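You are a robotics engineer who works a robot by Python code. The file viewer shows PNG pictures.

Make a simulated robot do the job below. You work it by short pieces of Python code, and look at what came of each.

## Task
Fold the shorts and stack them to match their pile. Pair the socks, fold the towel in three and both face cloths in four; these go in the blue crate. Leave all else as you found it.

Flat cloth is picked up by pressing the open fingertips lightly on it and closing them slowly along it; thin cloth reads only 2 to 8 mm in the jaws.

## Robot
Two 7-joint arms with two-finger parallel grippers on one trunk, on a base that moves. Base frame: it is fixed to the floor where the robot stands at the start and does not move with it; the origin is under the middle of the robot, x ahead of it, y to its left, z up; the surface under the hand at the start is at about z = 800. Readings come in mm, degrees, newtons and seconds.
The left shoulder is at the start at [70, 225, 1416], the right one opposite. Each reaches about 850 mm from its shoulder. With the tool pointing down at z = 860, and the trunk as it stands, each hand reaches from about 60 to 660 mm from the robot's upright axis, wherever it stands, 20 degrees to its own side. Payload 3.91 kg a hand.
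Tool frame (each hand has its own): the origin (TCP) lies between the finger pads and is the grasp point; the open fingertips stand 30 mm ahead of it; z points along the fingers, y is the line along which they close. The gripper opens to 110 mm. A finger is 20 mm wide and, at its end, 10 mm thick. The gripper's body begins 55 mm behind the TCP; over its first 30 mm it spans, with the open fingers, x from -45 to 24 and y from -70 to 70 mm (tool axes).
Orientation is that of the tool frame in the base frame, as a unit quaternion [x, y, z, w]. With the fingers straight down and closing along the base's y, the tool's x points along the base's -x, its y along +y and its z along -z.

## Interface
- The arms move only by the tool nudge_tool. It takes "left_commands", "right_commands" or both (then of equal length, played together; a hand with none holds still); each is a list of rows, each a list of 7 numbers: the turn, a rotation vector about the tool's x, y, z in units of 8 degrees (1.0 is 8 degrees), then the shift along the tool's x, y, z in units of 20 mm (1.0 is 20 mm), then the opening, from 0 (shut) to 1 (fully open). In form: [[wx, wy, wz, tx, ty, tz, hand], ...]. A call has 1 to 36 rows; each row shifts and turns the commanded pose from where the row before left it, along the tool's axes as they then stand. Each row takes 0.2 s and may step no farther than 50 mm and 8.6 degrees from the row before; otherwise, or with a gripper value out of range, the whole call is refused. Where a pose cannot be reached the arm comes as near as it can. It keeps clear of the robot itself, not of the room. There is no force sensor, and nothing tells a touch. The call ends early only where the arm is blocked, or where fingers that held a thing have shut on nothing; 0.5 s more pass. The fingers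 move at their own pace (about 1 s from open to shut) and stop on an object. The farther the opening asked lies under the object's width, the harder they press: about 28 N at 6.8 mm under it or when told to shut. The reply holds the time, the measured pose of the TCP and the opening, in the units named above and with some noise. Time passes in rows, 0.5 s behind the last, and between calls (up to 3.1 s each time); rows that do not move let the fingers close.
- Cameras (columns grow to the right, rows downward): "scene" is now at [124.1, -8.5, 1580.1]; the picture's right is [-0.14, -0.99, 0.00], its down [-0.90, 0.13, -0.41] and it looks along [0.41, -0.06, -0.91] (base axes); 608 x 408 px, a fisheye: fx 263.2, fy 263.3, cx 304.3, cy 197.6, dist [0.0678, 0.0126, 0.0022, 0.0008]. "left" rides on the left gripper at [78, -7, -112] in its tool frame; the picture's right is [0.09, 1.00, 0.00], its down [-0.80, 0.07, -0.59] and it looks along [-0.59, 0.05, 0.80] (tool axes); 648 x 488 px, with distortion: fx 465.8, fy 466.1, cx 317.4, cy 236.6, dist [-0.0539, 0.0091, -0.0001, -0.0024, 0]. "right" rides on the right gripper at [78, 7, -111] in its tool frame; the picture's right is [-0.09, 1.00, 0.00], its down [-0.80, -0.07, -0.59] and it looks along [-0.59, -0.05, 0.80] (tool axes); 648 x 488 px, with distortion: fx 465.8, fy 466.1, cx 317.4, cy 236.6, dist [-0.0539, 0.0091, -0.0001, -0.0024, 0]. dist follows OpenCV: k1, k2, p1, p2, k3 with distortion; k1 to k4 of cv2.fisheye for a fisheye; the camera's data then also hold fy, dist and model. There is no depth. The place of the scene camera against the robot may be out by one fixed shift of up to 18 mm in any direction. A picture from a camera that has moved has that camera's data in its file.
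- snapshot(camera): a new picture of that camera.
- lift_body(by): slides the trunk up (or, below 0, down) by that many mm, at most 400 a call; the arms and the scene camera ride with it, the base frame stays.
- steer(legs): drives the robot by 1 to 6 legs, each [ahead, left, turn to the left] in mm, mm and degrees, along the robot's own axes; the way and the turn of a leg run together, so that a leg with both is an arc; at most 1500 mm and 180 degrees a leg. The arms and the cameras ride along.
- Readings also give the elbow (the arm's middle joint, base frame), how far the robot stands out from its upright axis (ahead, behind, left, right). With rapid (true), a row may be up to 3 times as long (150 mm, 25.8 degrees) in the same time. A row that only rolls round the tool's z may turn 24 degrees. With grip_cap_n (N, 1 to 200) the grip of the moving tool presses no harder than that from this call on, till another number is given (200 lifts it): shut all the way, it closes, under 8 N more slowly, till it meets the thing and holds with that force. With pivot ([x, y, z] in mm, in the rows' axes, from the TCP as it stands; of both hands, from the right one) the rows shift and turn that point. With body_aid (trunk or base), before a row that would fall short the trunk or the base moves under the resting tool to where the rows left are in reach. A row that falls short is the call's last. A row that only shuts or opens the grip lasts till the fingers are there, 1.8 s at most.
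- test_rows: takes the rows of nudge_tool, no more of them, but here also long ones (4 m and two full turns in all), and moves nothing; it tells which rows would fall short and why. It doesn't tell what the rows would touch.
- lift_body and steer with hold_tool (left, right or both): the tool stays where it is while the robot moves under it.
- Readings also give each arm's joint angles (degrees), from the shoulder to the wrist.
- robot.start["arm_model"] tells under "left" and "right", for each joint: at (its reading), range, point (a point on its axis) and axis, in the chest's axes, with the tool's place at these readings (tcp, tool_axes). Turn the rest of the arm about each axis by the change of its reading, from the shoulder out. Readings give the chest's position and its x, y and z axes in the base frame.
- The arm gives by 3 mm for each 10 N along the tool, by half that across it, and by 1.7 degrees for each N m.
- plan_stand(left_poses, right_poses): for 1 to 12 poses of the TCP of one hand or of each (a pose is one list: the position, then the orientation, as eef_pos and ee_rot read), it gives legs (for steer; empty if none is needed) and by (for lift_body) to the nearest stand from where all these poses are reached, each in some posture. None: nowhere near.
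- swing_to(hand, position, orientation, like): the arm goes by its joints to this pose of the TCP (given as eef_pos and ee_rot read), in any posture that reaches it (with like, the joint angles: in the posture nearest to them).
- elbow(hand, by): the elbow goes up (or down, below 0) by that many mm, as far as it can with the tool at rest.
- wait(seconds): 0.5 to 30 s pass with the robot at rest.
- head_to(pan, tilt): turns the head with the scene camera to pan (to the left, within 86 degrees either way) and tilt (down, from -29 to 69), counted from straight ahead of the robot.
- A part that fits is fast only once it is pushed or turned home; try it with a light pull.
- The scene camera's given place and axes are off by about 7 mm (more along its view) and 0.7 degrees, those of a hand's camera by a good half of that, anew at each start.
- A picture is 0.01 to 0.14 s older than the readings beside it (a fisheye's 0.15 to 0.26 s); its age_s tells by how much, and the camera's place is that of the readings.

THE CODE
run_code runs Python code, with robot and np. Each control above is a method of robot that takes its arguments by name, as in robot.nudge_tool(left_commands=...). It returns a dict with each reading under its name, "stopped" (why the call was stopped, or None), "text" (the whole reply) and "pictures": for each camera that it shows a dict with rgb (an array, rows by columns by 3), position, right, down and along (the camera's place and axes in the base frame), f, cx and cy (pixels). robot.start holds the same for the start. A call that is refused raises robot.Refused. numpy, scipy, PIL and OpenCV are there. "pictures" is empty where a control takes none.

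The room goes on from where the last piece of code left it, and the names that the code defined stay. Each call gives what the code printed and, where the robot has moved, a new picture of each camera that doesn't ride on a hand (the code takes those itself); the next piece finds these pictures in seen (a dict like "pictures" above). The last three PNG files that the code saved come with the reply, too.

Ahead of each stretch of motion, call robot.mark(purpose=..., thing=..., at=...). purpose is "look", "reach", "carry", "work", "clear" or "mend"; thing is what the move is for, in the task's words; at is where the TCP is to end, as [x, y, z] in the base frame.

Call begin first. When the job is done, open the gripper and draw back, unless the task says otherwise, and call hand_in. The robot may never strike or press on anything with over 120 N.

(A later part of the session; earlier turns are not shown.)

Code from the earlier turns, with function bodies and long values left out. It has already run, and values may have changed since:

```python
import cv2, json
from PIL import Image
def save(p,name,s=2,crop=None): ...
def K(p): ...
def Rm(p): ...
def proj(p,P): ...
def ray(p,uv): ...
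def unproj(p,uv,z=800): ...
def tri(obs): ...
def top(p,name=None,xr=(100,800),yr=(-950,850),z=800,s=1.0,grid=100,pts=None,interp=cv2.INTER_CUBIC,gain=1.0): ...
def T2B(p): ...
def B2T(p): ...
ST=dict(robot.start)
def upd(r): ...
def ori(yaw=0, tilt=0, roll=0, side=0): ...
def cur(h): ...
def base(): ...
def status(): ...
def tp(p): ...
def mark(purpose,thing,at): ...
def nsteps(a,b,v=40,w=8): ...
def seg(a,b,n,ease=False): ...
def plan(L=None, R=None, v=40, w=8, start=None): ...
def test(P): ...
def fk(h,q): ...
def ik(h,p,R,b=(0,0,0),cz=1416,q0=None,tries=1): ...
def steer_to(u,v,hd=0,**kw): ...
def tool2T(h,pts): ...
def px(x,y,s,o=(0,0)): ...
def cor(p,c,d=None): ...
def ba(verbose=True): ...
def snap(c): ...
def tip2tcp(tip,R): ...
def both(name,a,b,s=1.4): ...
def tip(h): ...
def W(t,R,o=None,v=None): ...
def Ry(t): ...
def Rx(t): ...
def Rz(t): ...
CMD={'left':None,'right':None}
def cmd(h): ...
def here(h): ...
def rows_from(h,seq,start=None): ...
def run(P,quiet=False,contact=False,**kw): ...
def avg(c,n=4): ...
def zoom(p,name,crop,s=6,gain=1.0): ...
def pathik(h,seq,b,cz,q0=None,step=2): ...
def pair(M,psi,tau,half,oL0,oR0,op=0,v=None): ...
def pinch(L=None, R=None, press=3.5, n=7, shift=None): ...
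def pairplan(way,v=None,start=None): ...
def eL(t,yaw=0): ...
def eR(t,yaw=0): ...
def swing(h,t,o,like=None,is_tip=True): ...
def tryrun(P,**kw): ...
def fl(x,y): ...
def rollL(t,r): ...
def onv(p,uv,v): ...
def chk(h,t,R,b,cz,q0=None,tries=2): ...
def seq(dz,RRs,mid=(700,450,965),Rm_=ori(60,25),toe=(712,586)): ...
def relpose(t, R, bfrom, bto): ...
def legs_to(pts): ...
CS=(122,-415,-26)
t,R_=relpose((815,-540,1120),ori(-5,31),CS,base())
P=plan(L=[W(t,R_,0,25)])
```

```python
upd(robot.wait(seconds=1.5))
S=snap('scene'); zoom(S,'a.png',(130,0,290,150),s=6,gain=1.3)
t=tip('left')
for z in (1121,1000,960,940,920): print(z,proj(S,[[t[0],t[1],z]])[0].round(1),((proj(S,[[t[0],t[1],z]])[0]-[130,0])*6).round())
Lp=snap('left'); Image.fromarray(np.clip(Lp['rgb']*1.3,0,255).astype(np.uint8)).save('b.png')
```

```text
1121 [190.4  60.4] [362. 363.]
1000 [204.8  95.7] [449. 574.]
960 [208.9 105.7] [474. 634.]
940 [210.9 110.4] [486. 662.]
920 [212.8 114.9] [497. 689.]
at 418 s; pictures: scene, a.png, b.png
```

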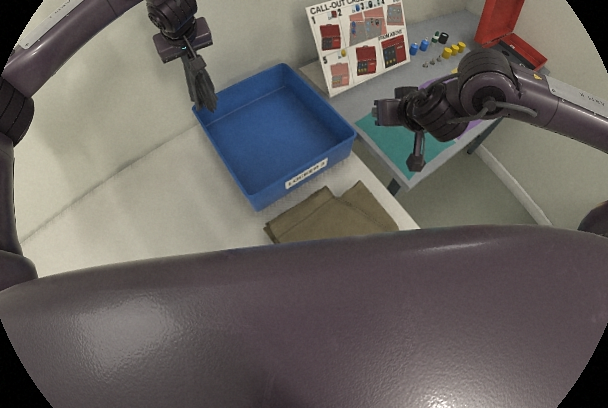

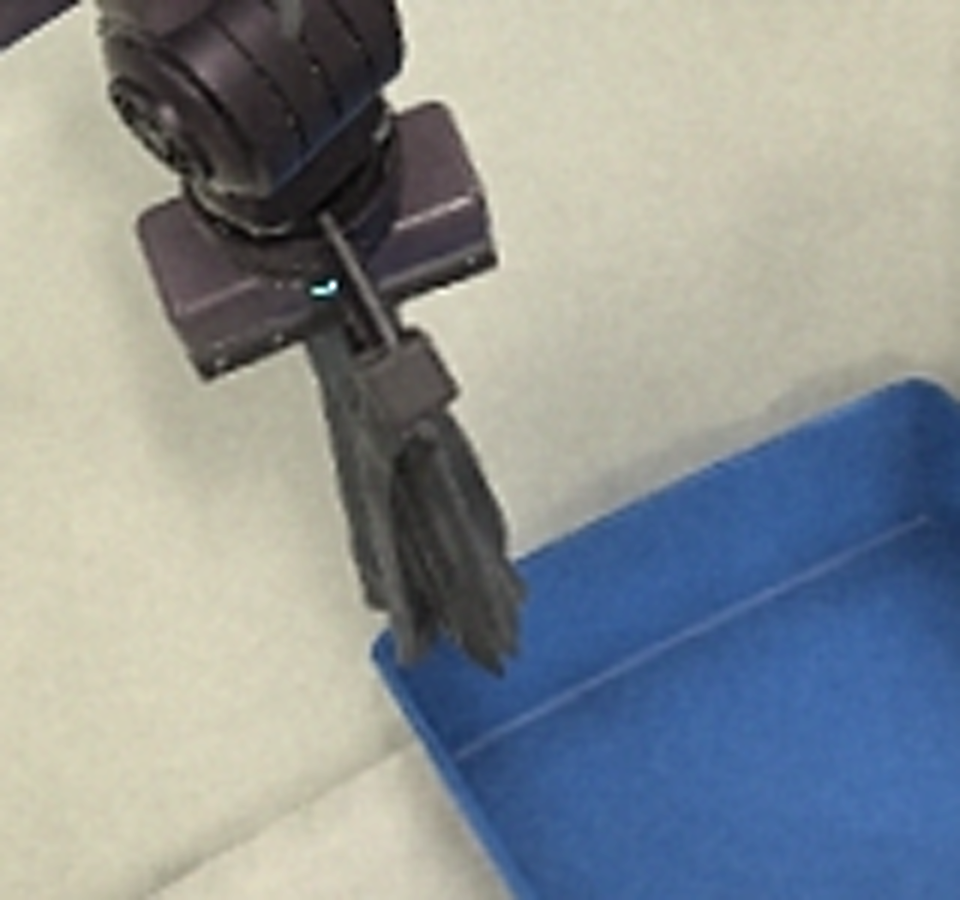

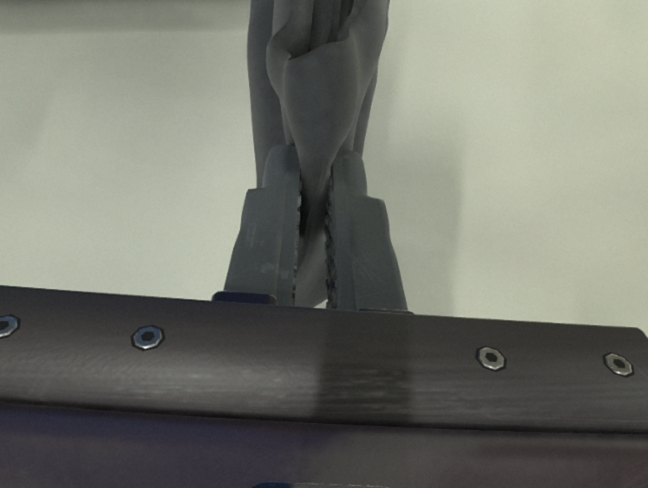

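```python
mark('carry','pair of socks',(785,-712,853))
upd(robot.lift_body(by=-108)); CMD['left']=None; print(tip('left'))
RC=ori(-6,31)
P=plan(L=[W((815,-545,985),RC,0,16),W((813,-592,955),RC,0,16),W((808,-650,897),RC,0,16),W((802,-715,830),ori(-8,33),0,16)])
if tryrun(P,contact=True):
    S=avg('scene',3); top(S,'a.png',xr=(600,950),yr=(-900,-450),z=810,s=2.2,grid=50,gain=1.4)
    Lp=snap('left'); Image.fromarray(np.clip(Lp['rgb']*1.5,0,255).astype(np.uint8)).save('b.png')
```

```text
[ 806.5074335  -534.6016465  1014.02025135]
TEST {'left': 18} every row is in reach
err {'left': array([ 1.8, -1.9, -2.2])}
left [ 787.7 -714.6  853. ] z [ 0.54 -0.07 -0.84] y [0.14 0.99 0.  ] open 8.3 elb [ 469. -439. 1144.] q [ 67. -16. -50.   7. -17. -49.  77.]
right [ 426.1 -822.9  989.6] z [ 0.6  -0.31 -0.74] y [0.46 0.89 0.  ] open 42.1 elb [  46. -930. 1250.] q [  98.   72. -108.  134.  -55.  -42.  141.]
t 424.1 base [ 115.2 -398.7  -26.9] chest z 1241.1 out [770.0, 260.0, 290.0, 580.0] stopped None
at 424 s; pictures: scene, a.png, b.png
```

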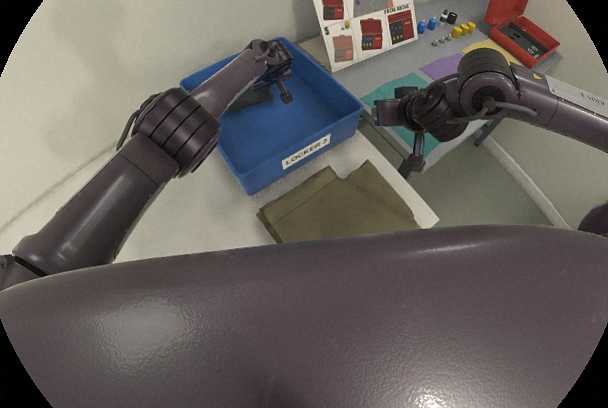

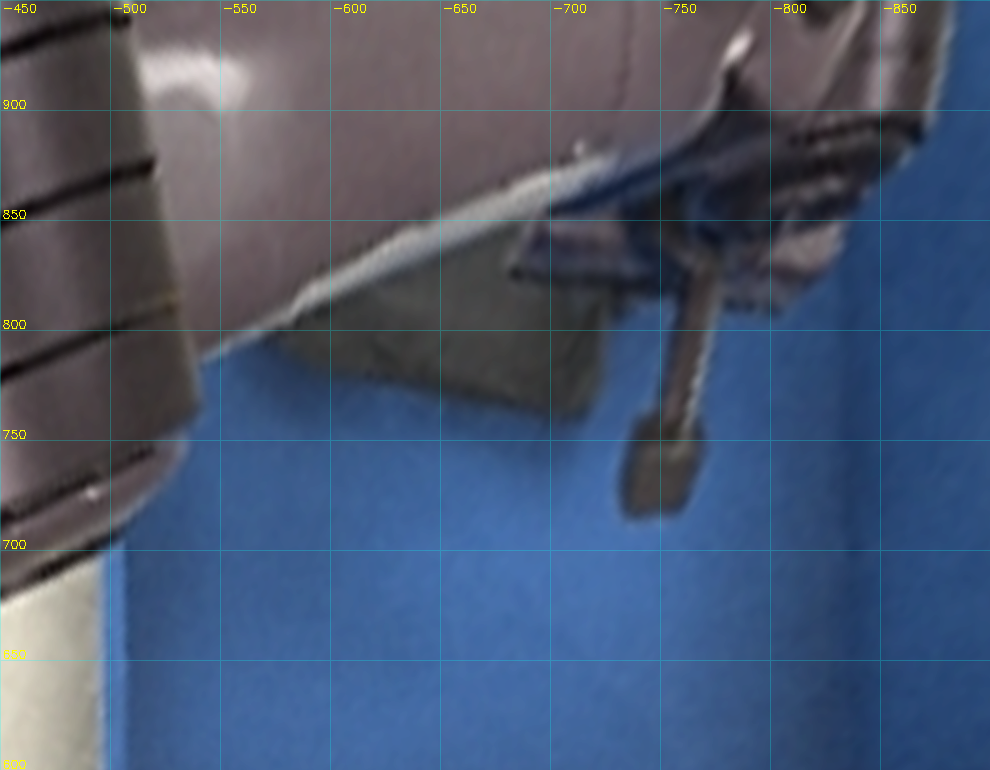

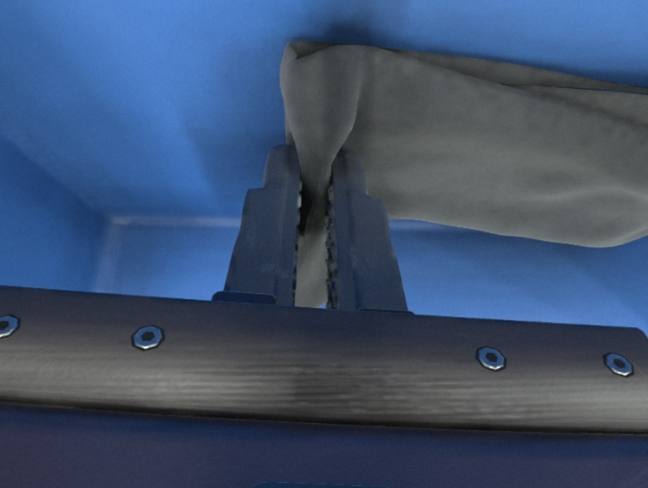

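```python
R2=ori(-8,33)
P=plan(L=[W((802,-715,830),R2,24,-2),W((800,-715,832),R2,56,-3),W((780,-714,868),R2,56,14),W((720,-640,985),ori(-15,33),56,36)])
mark('clear','pair of socks',(704,-636,1010))
if tryrun(P):
    S=avg('scene',3); top(S,'a.png',xr=(600,950),yr=(-900,-450),z=810,s=2.2,grid=50,gain=1.4)
    Lp=avg('left',2); Image.fromarray(np.clip(Lp['rgb']*1.5,0,255).astype(np.uint8)).save('b.png')
    top(Lp,'c.png',xr=(650,950),yr=(-850,-480),z=812,s=2.5,grid=50,gain=1.5)
```

```text
TEST {'left': 13} every row is in reach
err {'left': array([ 0.5, -0. , -0.6])}
left [ 704.7 -635.8 1009.6] z [ 0.53 -0.14 -0.84] y [ 0.26  0.97 -0.  ] open 56.2 elb [ 455. -332. 1021.] q [ 39.  -1. -22.  85. -43. -96.  75.]
right [ 426.6 -823.3  989.2] z [ 0.59 -0.31 -0.74] y [0.46 0.89 0.  ] open 42.1 elb [  46. -930. 1250.] q [  98.   72. -108.  134.  -55.  -42.  141.]
t 433.2 base [ 115.3 -398.6  -26.9] chest z 1240.9 out [670.0, 260.0, 280.0, 580.0] stopped None
at 433 s; pictures: scene, a.png, b.png, c.png
```

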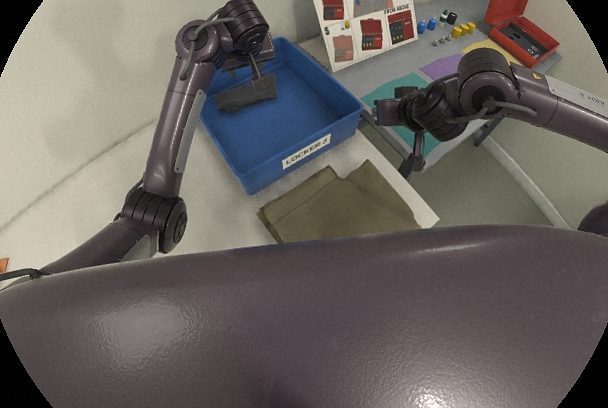

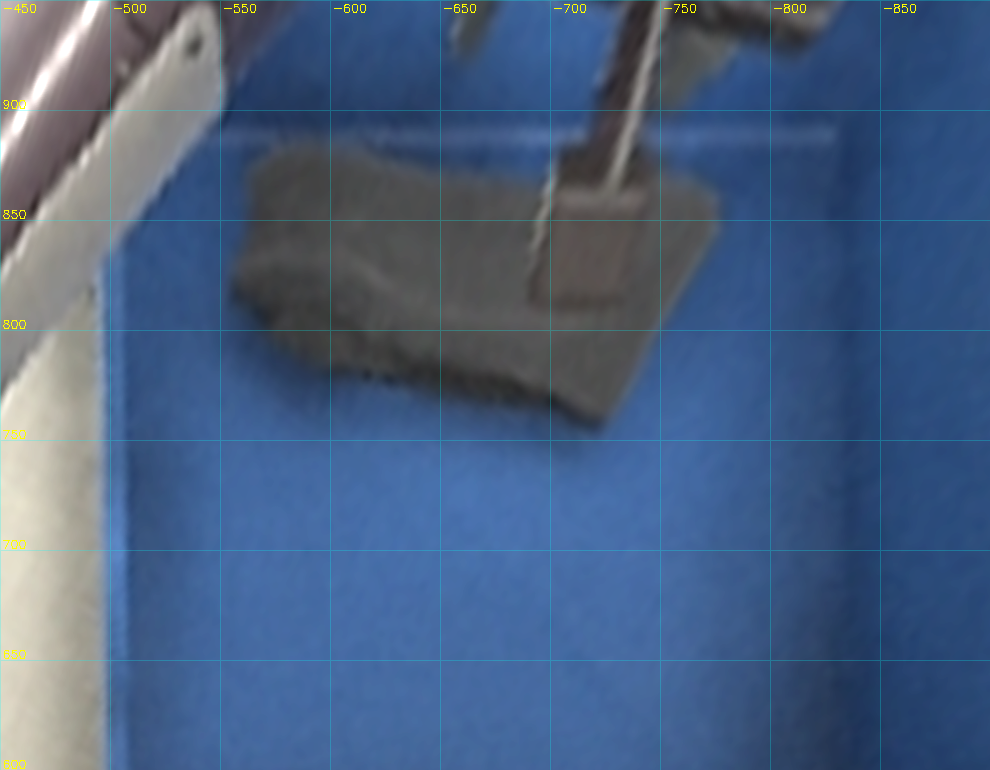

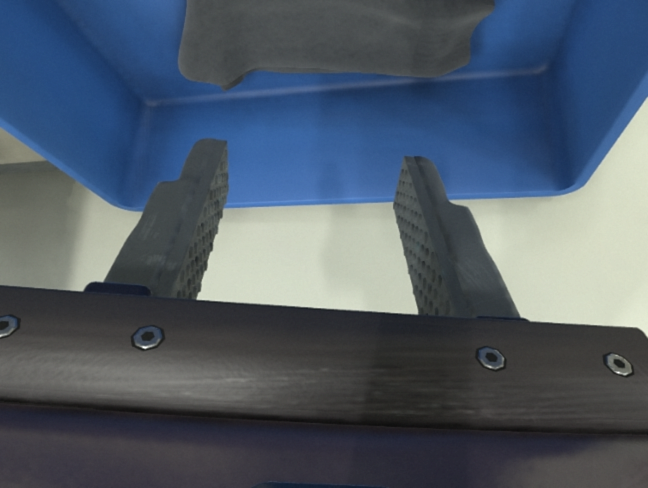

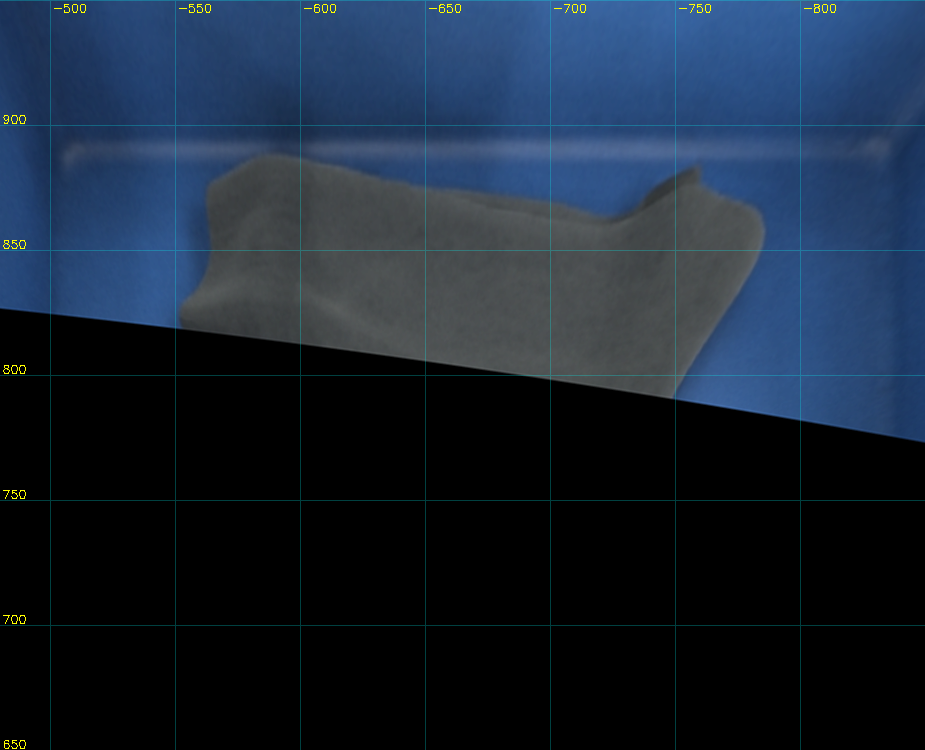

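```python
S=avg('scene',8); zoom(S,'a.png',(200,60,300,130),s=11,gain=1.7)
Rp=avg('right',2); Image.fromarray(np.clip(Rp['rgb']*1.3,0,255).astype(np.uint8)).save('b.png')
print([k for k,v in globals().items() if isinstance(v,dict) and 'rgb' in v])
```

```text
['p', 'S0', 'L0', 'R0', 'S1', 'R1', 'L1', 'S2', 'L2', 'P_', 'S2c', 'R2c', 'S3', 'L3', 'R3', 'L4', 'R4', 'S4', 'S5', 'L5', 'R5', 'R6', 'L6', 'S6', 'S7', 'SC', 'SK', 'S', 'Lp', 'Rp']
at 433 s; pictures: a.png, b.png
```

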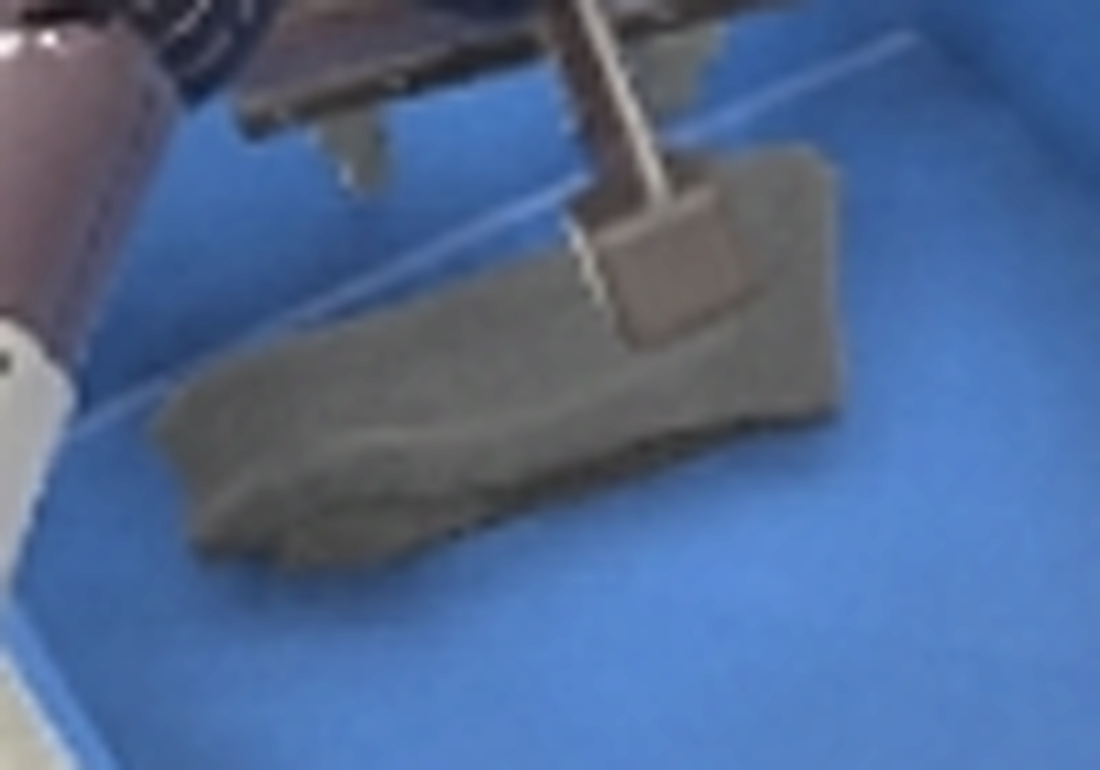

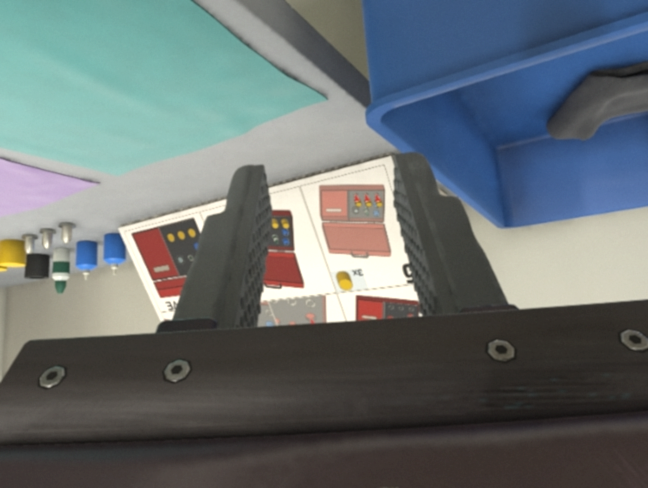

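```python
ims=[]
for n in ['S0','S1','S2','S3','S4','S5','S6','S7','SC','SK']:
    p_=globals()[n]; print(n,np.round(p_['position']),proj(p_,[[380,470,810]])[0].round())
    im=top(p_,None,xr=(200,560),yr=(290,650),z=810,s=1.0,grid=0,gain=1.3); cv2.putText(im,n,(5,15),0,0.5,(0,0,255),1); ims.append(im)
Image.fromarray(np.vstack([np.hstack(ims[:5]),np.hstack(ims[5:])])).save('a.png')
```

```text
S0 [ 124.   13. 1580.] [169. 218.]
S1 [ 113. -134. 1580.] [119. 243.]
S2 [ 111. -134. 1580.] [119. 242.]
S3 [ 280. -122. 1560.] [115. 285.]
S4 [ -63. -137. 1451.] [104. 175.]
S5 [-323. -137. 1454.] [120. 116.]
S6 [ -70. -621. 1496.] [ 24. 195.]
S7 [ -70. -243. 1463.] [ 83. 180.]
SC [ -70. -621. 1496.] [ 24. 195.]
SK [ 266.  471. 1496.] [306. 265.]
at 433 s; pictures: a.png
```

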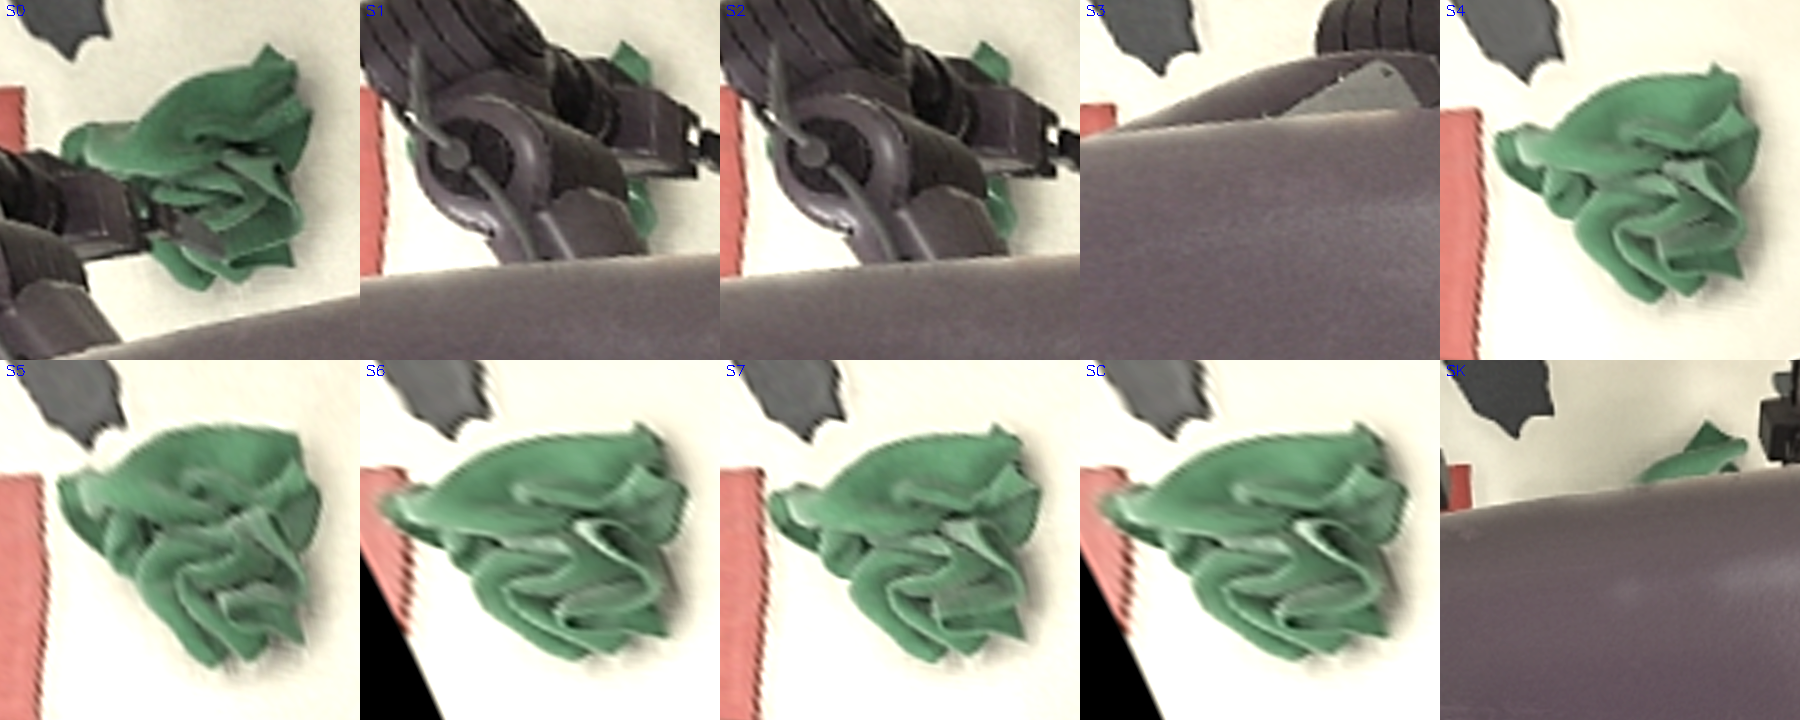

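```python
mark('reach','towel',(480,390,900))
upd(robot.lift_body(by=150))
steer_to(-90,400,0); CMD['left']=None;CMD['right']=None
S=avg('scene',8); TW0=S
zoom(S,'a.png',(0,0,608,300),s=2)
top(S,'b.png',xr=(200,560),yr=(290,650),z=815,s=2.8,grid=50,gain=1.3)
```

```text
leg [-389.   735.7   26.9] dt 5.0
left [ 537.4  446.9 1159.4] z [ 0.53  0.11 -0.84] y [-0.19  0.98  0.  ] open 56.2 elb [ 179.  609. 1171.] q [ 39.  -1. -22.  85. -43. -96.  76.]
right [ 370.4  157.  1139.8] z [ 0.67 -0.02 -0.74] y [0.02 1.   0.  ] open 42.1 elb [  76. -107. 1398.] q [  97.   72. -108.  134.  -55.  -42.  141.]
t 440.6 base [-99.5 397.4  -0.8] chest z 1390.5 out [670.0, 260.0, 280.0, 580.0] stopped None
at 441 s; pictures: scene, a.png, b.png
```

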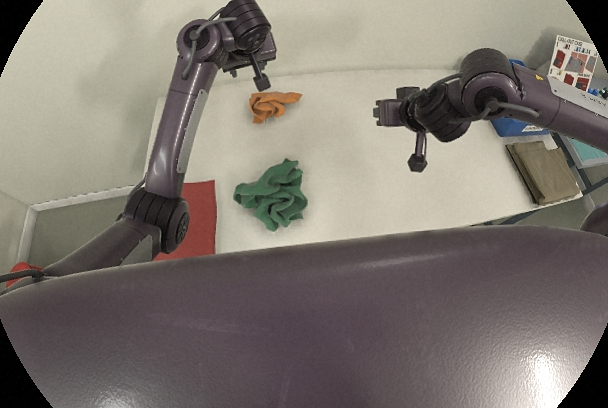

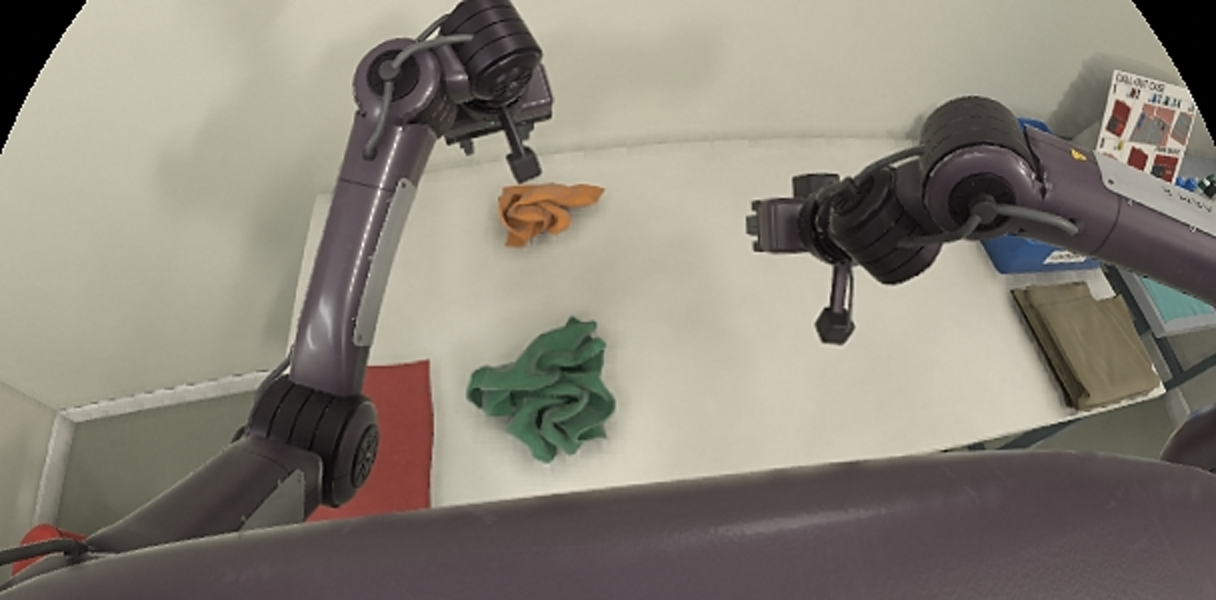

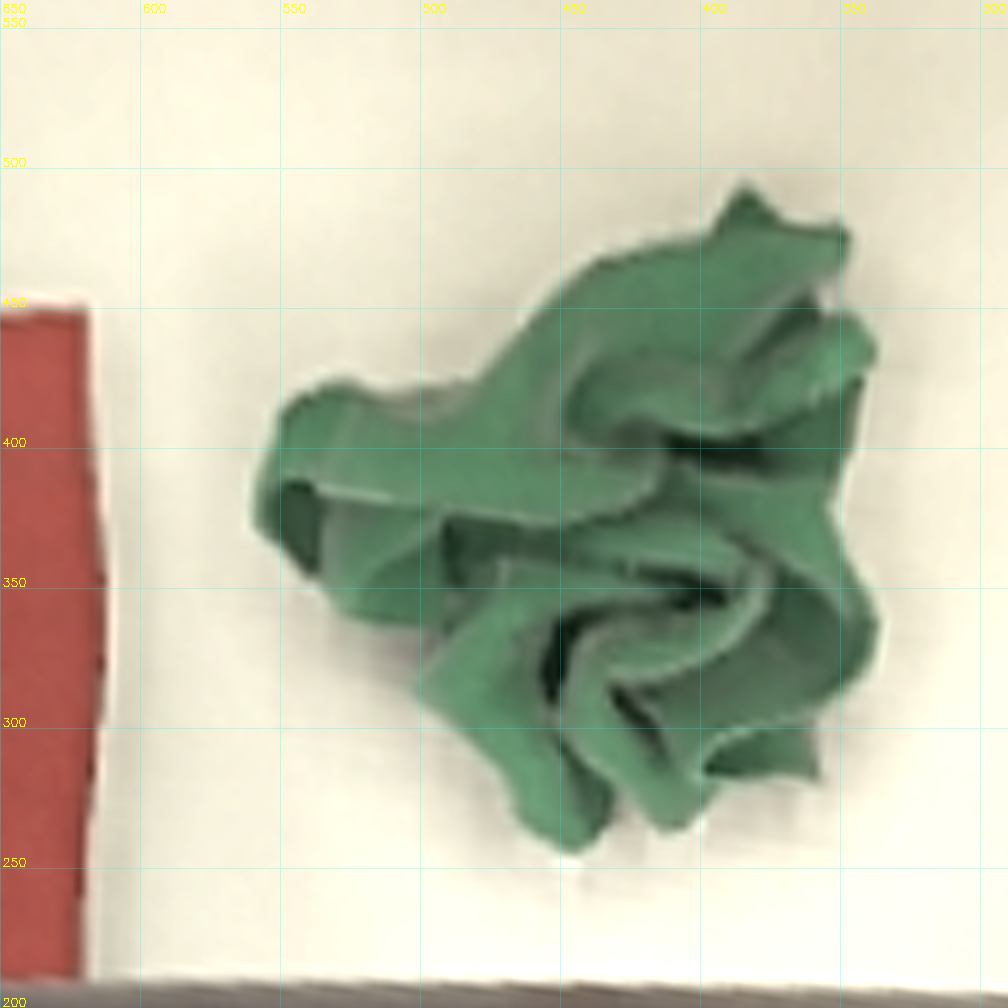

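```python
b=base(); cz=ST['chest position'][2]
for t_ in (10,25):
    print(chk('right',(380,270,960),eR(t_),b,cz,q0=[0,20,-20,100,30,-60,-90]),chk('left',(390,610,960),eL(t_),b,cz,q0=[0,20,-20,100,30,-60,-90]))
P=plan(L=[W((390,610,960),eL(10),50,36)],R=[W((380,270,960),eR(10),50,36)])
r=test(P)
print(r['text'])
print({k:ST[k] for k in ST if 'allow a turn' in k})
```

```text
(np.float64(0.0), array([  6.,   5., -25., 102.,  27., -98., -91.])) (np.float64(0.0), array([   3.,    4.,   -8.,  104.,   25.,  -97., -105.]))
(np.float64(0.0), array([ -2.,  10., -29., 110.,  29., -80., -89.])) (np.float64(0.0), array([-10.,   1.,  -2., 113.,   2., -79., -89.]))
TEST {'left': 13, 'right': 13} every row is in reach
every row is in reach
{"right joints allow a turn about the tool's z of": [30.0, -320.0], "left joints allow a turn about the tool's z of": [60.0, -190.0]}
at 441 s; pictures: scene
```

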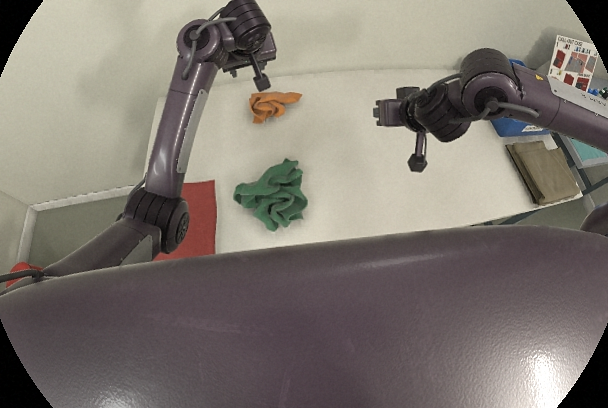

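```python
P=plan(L=[W((390,600,970),eL(8),50,36)],R=[W((380,290,970),eR(8),50,36)])
mark('reach','towel',(376,290,1000))
if tryrun(P):
    Lp=avg('left',3);Rp=avg('right',3); TL0=Lp;TR0=Rp
    Image.fromarray(np.clip(cv2.resize(Rp['rgb'][:340],None,fx=2,fy=2,interpolation=cv2.INTER_CUBIC)*1.3,0,255).astype(np.uint8)).save('a.png')
    Image.fromarray(np.clip(cv2.resize(Lp['rgb'][:340],None,fx=2,fy=2,interpolation=cv2.INTER_CUBIC)*1.3,0,255).astype(np.uint8)).save('b.png')
    Image.fromarray(np.hstack([top(x,None,xr=(230,530),yr=(310,590),z=815,s=2.8,grid=50,gain=1.3) for x in (Lp,Rp)])).save('c.png')
```

```text
TEST {'left': 13, 'right': 13} left hand would fall short: row 6, 7, 8, 9, 10, 11, 12, 13 (row 6: the arm would meet the robot's body; short by 21.0 mm and 8.0 degrees; another posture of the arm reaches the last pose; with body_aid the robot looks for a place from which the rows are in reach)
at 441 s; pictures: scene
```

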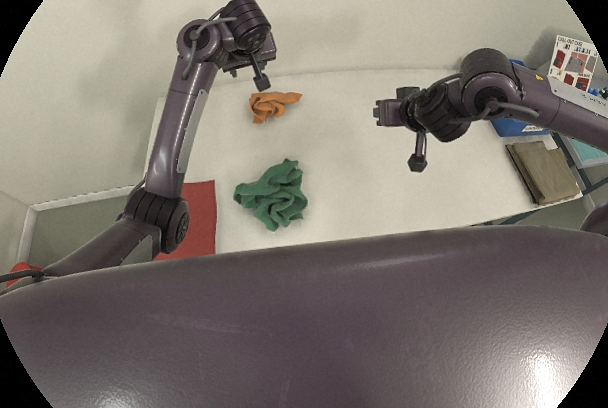

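```python
def big(p,name,s=2,gain=1.3,h=340): Image.fromarray(np.clip(cv2.resize(p['rgb'][:h],None,fx=s,fy=s,interpolation=cv2.INTER_CUBIC)*gain,0,255).astype(np.uint8)).save(name)
P=plan(L=[W((390,610,960),eL(10),50,36)],R=[W((380,285,965),eR(10),50,36)])
if tryrun(P):
    Lp=avg('left',3);Rp=avg('right',3); TL0=Lp;TR0=Rp
    big(Rp,'a.png');big(Lp,'b.png')
    Image.fromarray(np.hstack([top(x,None,xr=(230,530),yr=(310,590),z=815,s=2.8,grid=50,gain=1.3) for x in (Lp,Rp)])).save('c.png')
```

```text
TEST {'left': 13, 'right': 13} every row is in reach
err {'left': array([ 0.3,  0.4, -0.3]), 'right': array([ 1.1,  0.6, -0. ])}
left [385.  610.4 989.2] z [ 0.17 -0.   -0.98] y [ 0.98 -0.    0.17] open 50.2 elb [  14.  589. 1097.] q [  4.  -7.  12. 104. -43. -98. -59.]
right [375.9 285.6 994.5] z [ 0.17  0.   -0.98] y [-0.98  0.   -0.17] open 51.1 elb [ 240.   44. 1386.] q [  90.   28. -117.   99.  -60.  -13.   69.]
t 445.6 base [-99.6 397.4  -0.8] chest z 1392.5 out [530.0, 260.0, 320.0, 420.0] stopped None
at 446 s; pictures: scene, a.png, b.png, c.png
```

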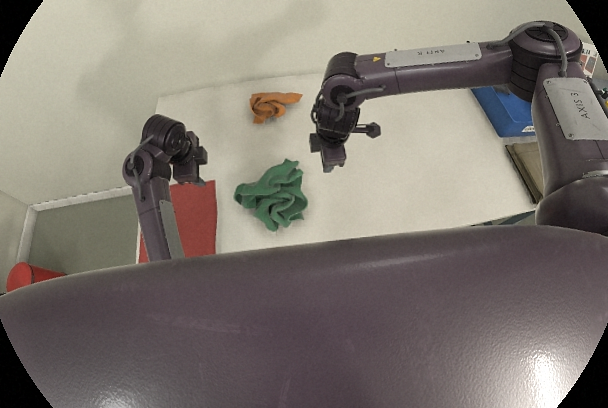

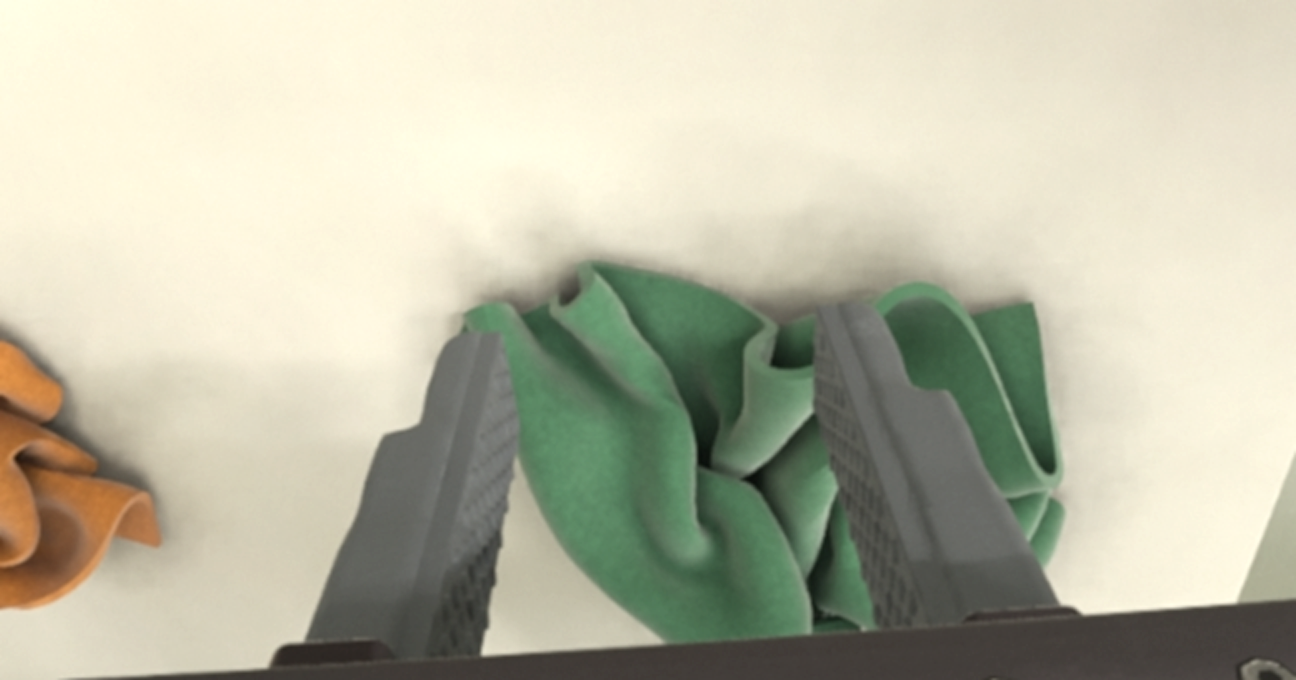

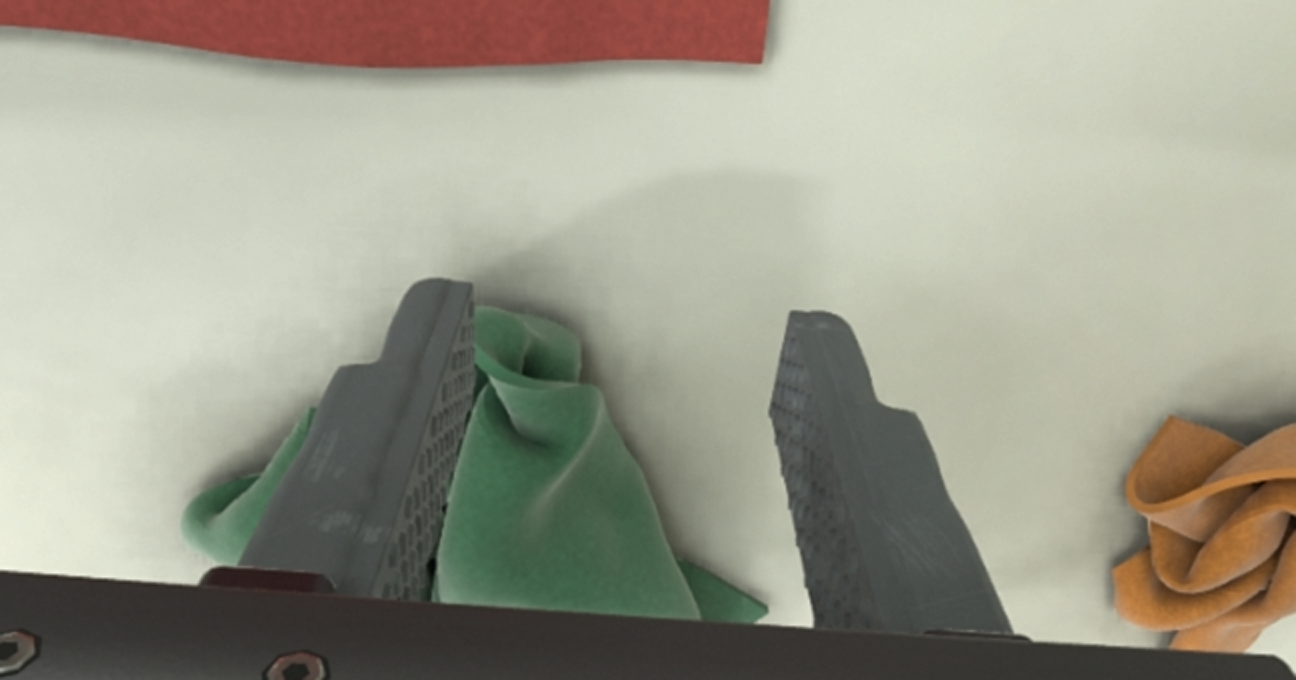

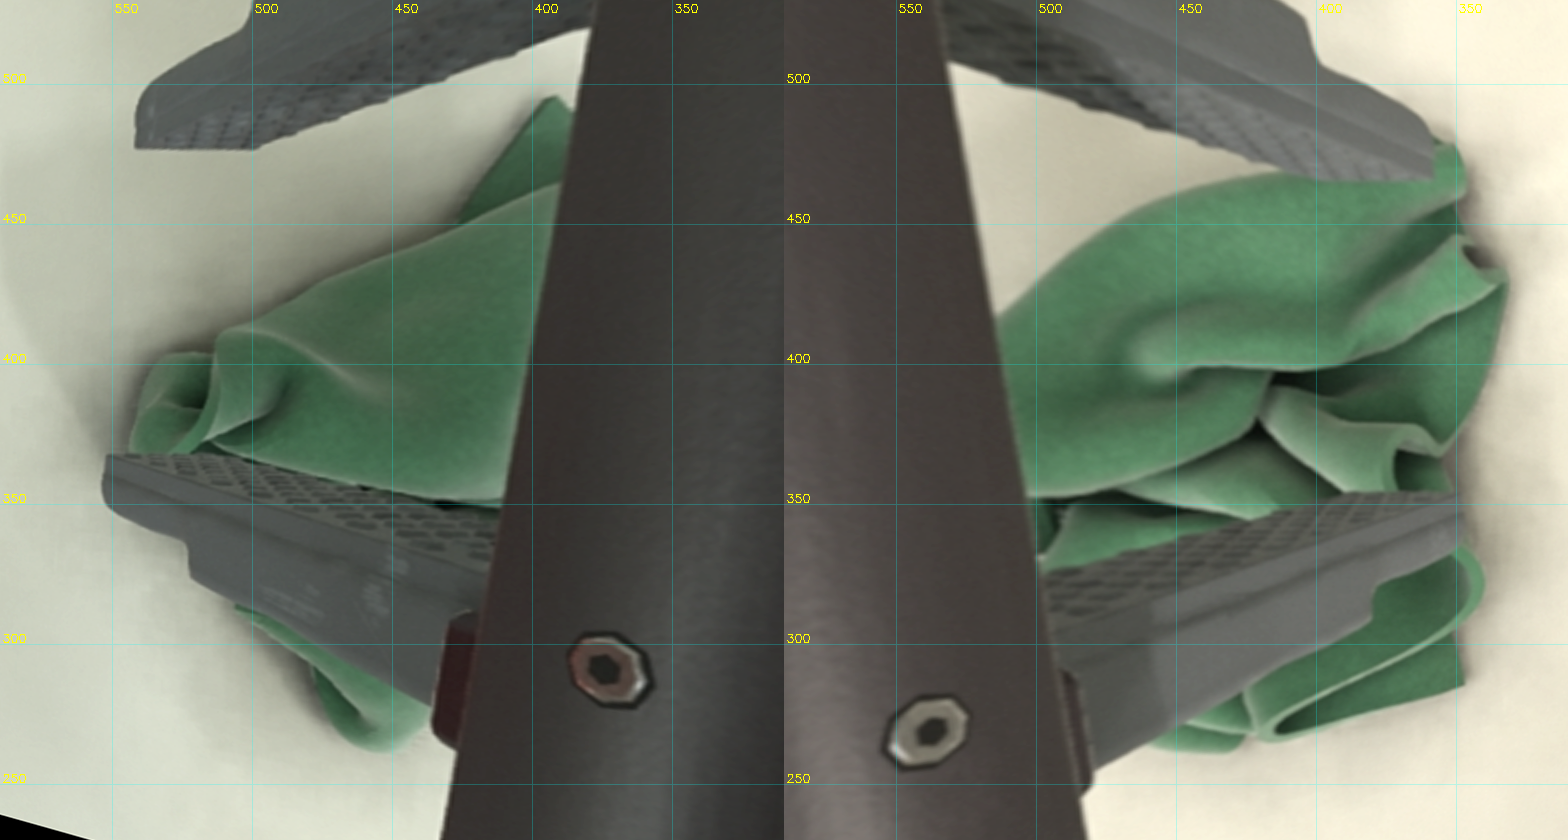

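```python
for t_ in (0,8,15):
    P=plan(R=[W((472,362,870),eR(t_),44,36),W((480,366,803),eR(t_),44,20),W((470,366,900),eR(t_+10),44,30),W((440,340,1150),eR(50),44,40),W((420,340,1380),eR(80),44,40)])
    r=test(P)
```

```text
TEST {'right': 26} every row is in reach
TEST {'right': 26} every row is in reach
TEST {'right': 26} every row is in reach
at 446 s; pictures: scene
```

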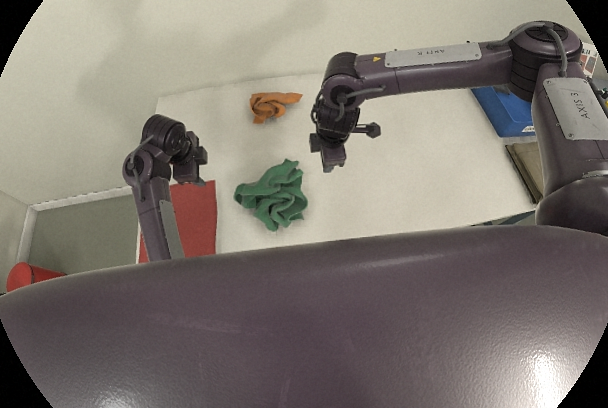

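```python
P=plan(R=[W((478,358,880),eR(0),44,34)])
mark('reach','towel',(480,366,833))
if run(P):
    Rp=avg('right',3); TR1=Rp; big(Rp,'a.png')
    top(Rp,'b.png',xr=(400,540),yr=(310,450),z=808,s=6,grid=25,gain=1.3)
```

```text
err {'right': array([0.5, 0.3, 0.2])}
left [385.2 611.9 988.9] z [ 0.17 -0.   -0.99] y [ 0.99 -0.    0.17] open 50.2 elb [  12.  591. 1094.] q [  3.  -7.  11. 104. -40. -98. -62.]
right [478.5 358.3 910.2] z [ 0. -0. -1.] y [-1. -0. -0.] open 45.2 elb [ 253.  221. 1309.] q [  76.   -7. -124.   35.  -59.   16.   50.]
t 447.7 base [-99.6 397.4  -0.8] chest z 1390.8 out [630.0, 260.0, 320.0, 280.0] stopped None
at 448 s; pictures: scene, a.png, b.png
```

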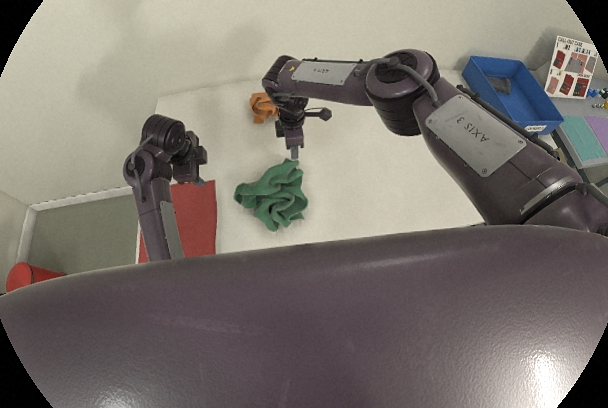

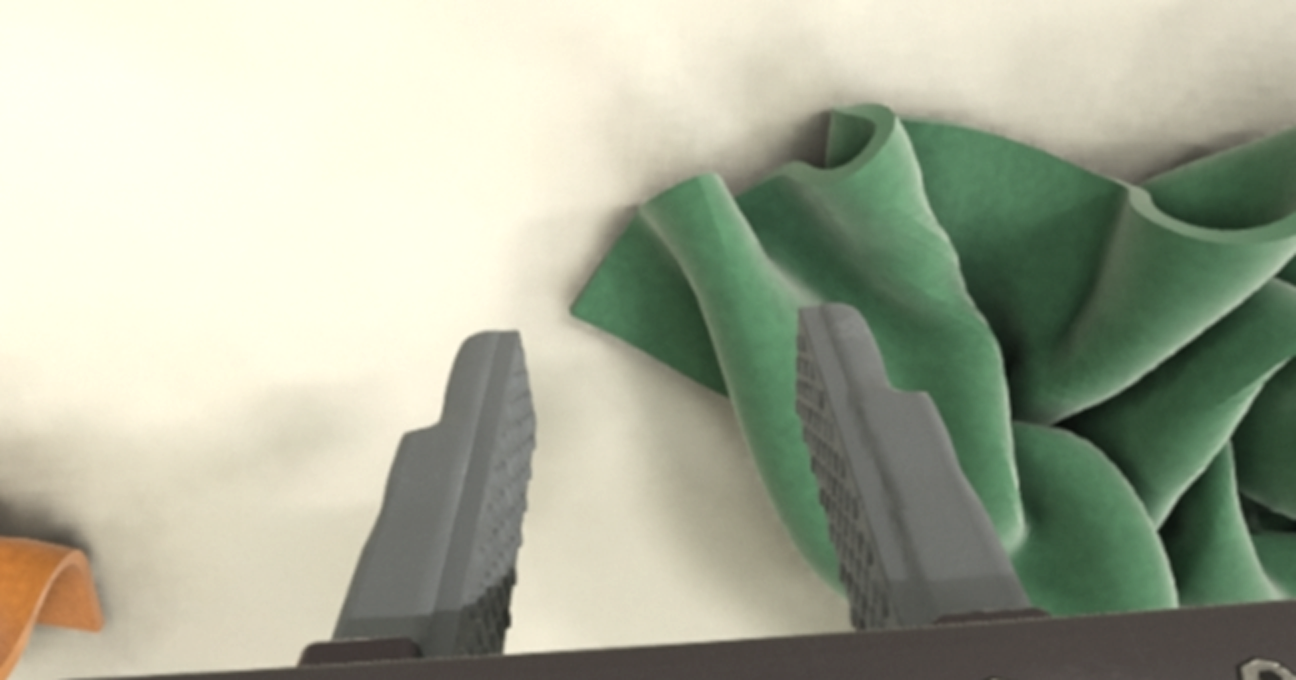

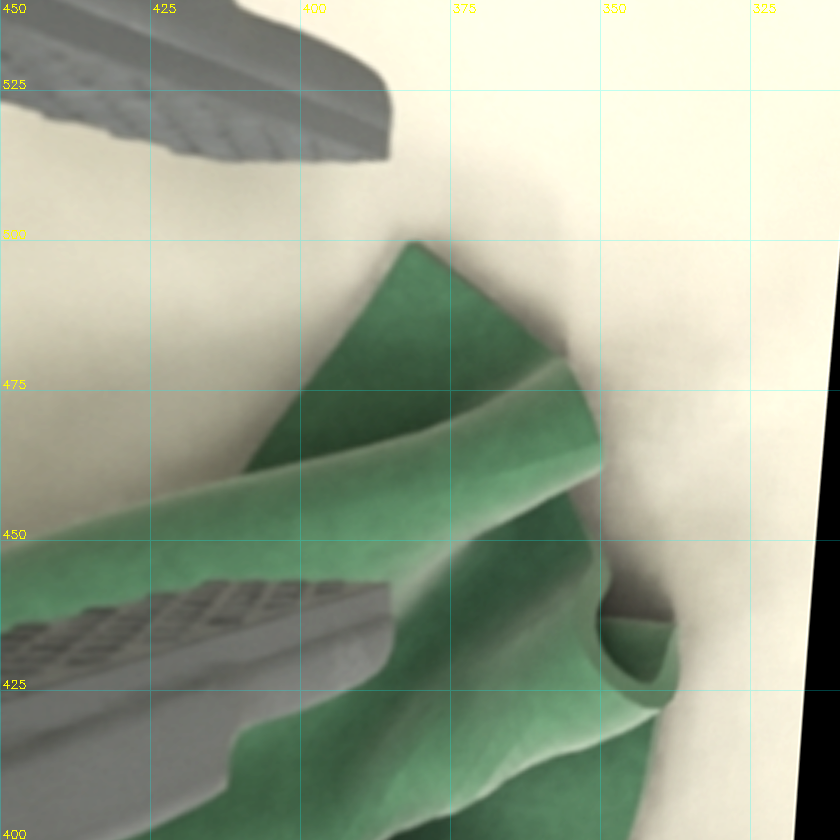

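```python
RG=eR(0,18)
P=plan(R=[W((467,366,838),RG,34,22),W((467,366,808),RG,34,12),W((467,366,808),RG,0,-5),W((467,366,808),RG,0,-2)])
mark('reach','towel',(467,366,838))
if tryrun(P,contact=True):
    Rp=snap('right'); big(Rp,'a.png')
    P=plan(R=[W((462,366,900),eR(10,15),0,24),W((440,345,1150),eR(50,8),0,36),W((420,340,1380),eR(80,5),0,36)])
    if ST['right_opening']>3:
        mark('work','towel',(390,337,1385))
        if tryrun(P):
            upd(robot.wait(seconds=1.5))
            S=snap('scene'); Lp=snap('left'); big(Lp,'b.png',s=1.5,h=488); zoom(S,'c.png',(180,0,420,260),s=4,gain=1.3)
```

```text
TEST {'right': 13} right hand would fall short: row 6 (row 6: joint 3 at its end (1 is at the shoulder); short by 9.0 mm and 0.0 degrees; another posture of the arm reaches the last pose; with body_aid the robot looks for a place from which the rows are in reach)
at 448 s; pictures: scene
```

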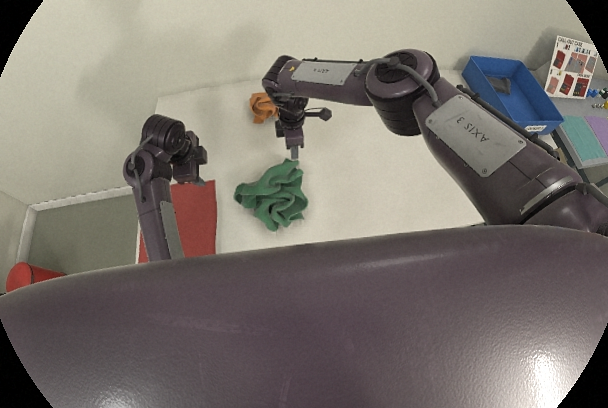

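```python
RG=eR(9,18)
P=plan(R=[W((463,365,840),RG,34,22),W((467,366,810),RG,34,12),W((467,366,810),RG,0,-5),W((467,366,810),RG,0,-2)])
mark('reach','towel',(463,365,839))
if tryrun(P,contact=True):
    Rp=snap('right'); big(Rp,'a.png')
    P=plan(R=[W((462,366,900),eR(18,15),0,24),W((440,345,1150),eR(50,8),0,36),W((420,340,1380),eR(80,5),0,36)])
    if ST['right_opening']>3:
        mark('work','towel',(390,337,1385))
        if tryrun(P):
            upd(robot.wait(seconds=1.5))
            S=snap('scene'); Lp=snap('left'); big(Lp,'b.png',s=1.5,h=488); zoom(S,'c.png',(180,0,420,260),s=4,gain=1.3)
```

```text
TEST {'right': 13} every row is in reach
err {'right': array([-1. , -0.7,  0.1])}
left [385.2 611.4 989.1] z [ 0.17 -0.   -0.98] y [ 0.98 -0.    0.17] open 50.2 elb [  12.  591. 1094.] q [  3.  -7.  11. 104. -40. -98. -62.]
right [461.5 363.9 839.7] z [ 0.15  0.04 -0.99] y [-0.94 -0.3  -0.16] open 6.7 elb [ 246.  203. 1277.] q [  70.   -3. -127.   42.  -44.    4.   38.]
t 456.7 base [-99.6 397.4  -0.8] chest z 1390.9 out [610.0, 260.0, 320.0, 290.0] stopped None
TEST {'right': 18} every row is in reach
err {'right': array([ 0.4,  0.8, -0.3])}
left [385.5 611.  989. ] z [ 0.17 -0.   -0.99] y [ 0.99 -0.    0.17] open 50.2 elb [  14.  591. 1094.] q [  4.  -7.  11. 104. -40. -98. -62.]
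right [ 391.   338.2 1384.9] z [ 0.98  0.08 -0.17] y [-0.17 -0.02 -0.98] open 6.7 elb [ 128.  109. 1637.] q [ 149.   15. -118.  135.  -75.  -41.  117.]
t 461.6 base [-99.6 397.3  -0.8] chest z 1389.9 out [530.0, 260.0, 320.0, 370.0] stopped None
at 464 s; pictures: scene, a.png, b.png, c.png
```

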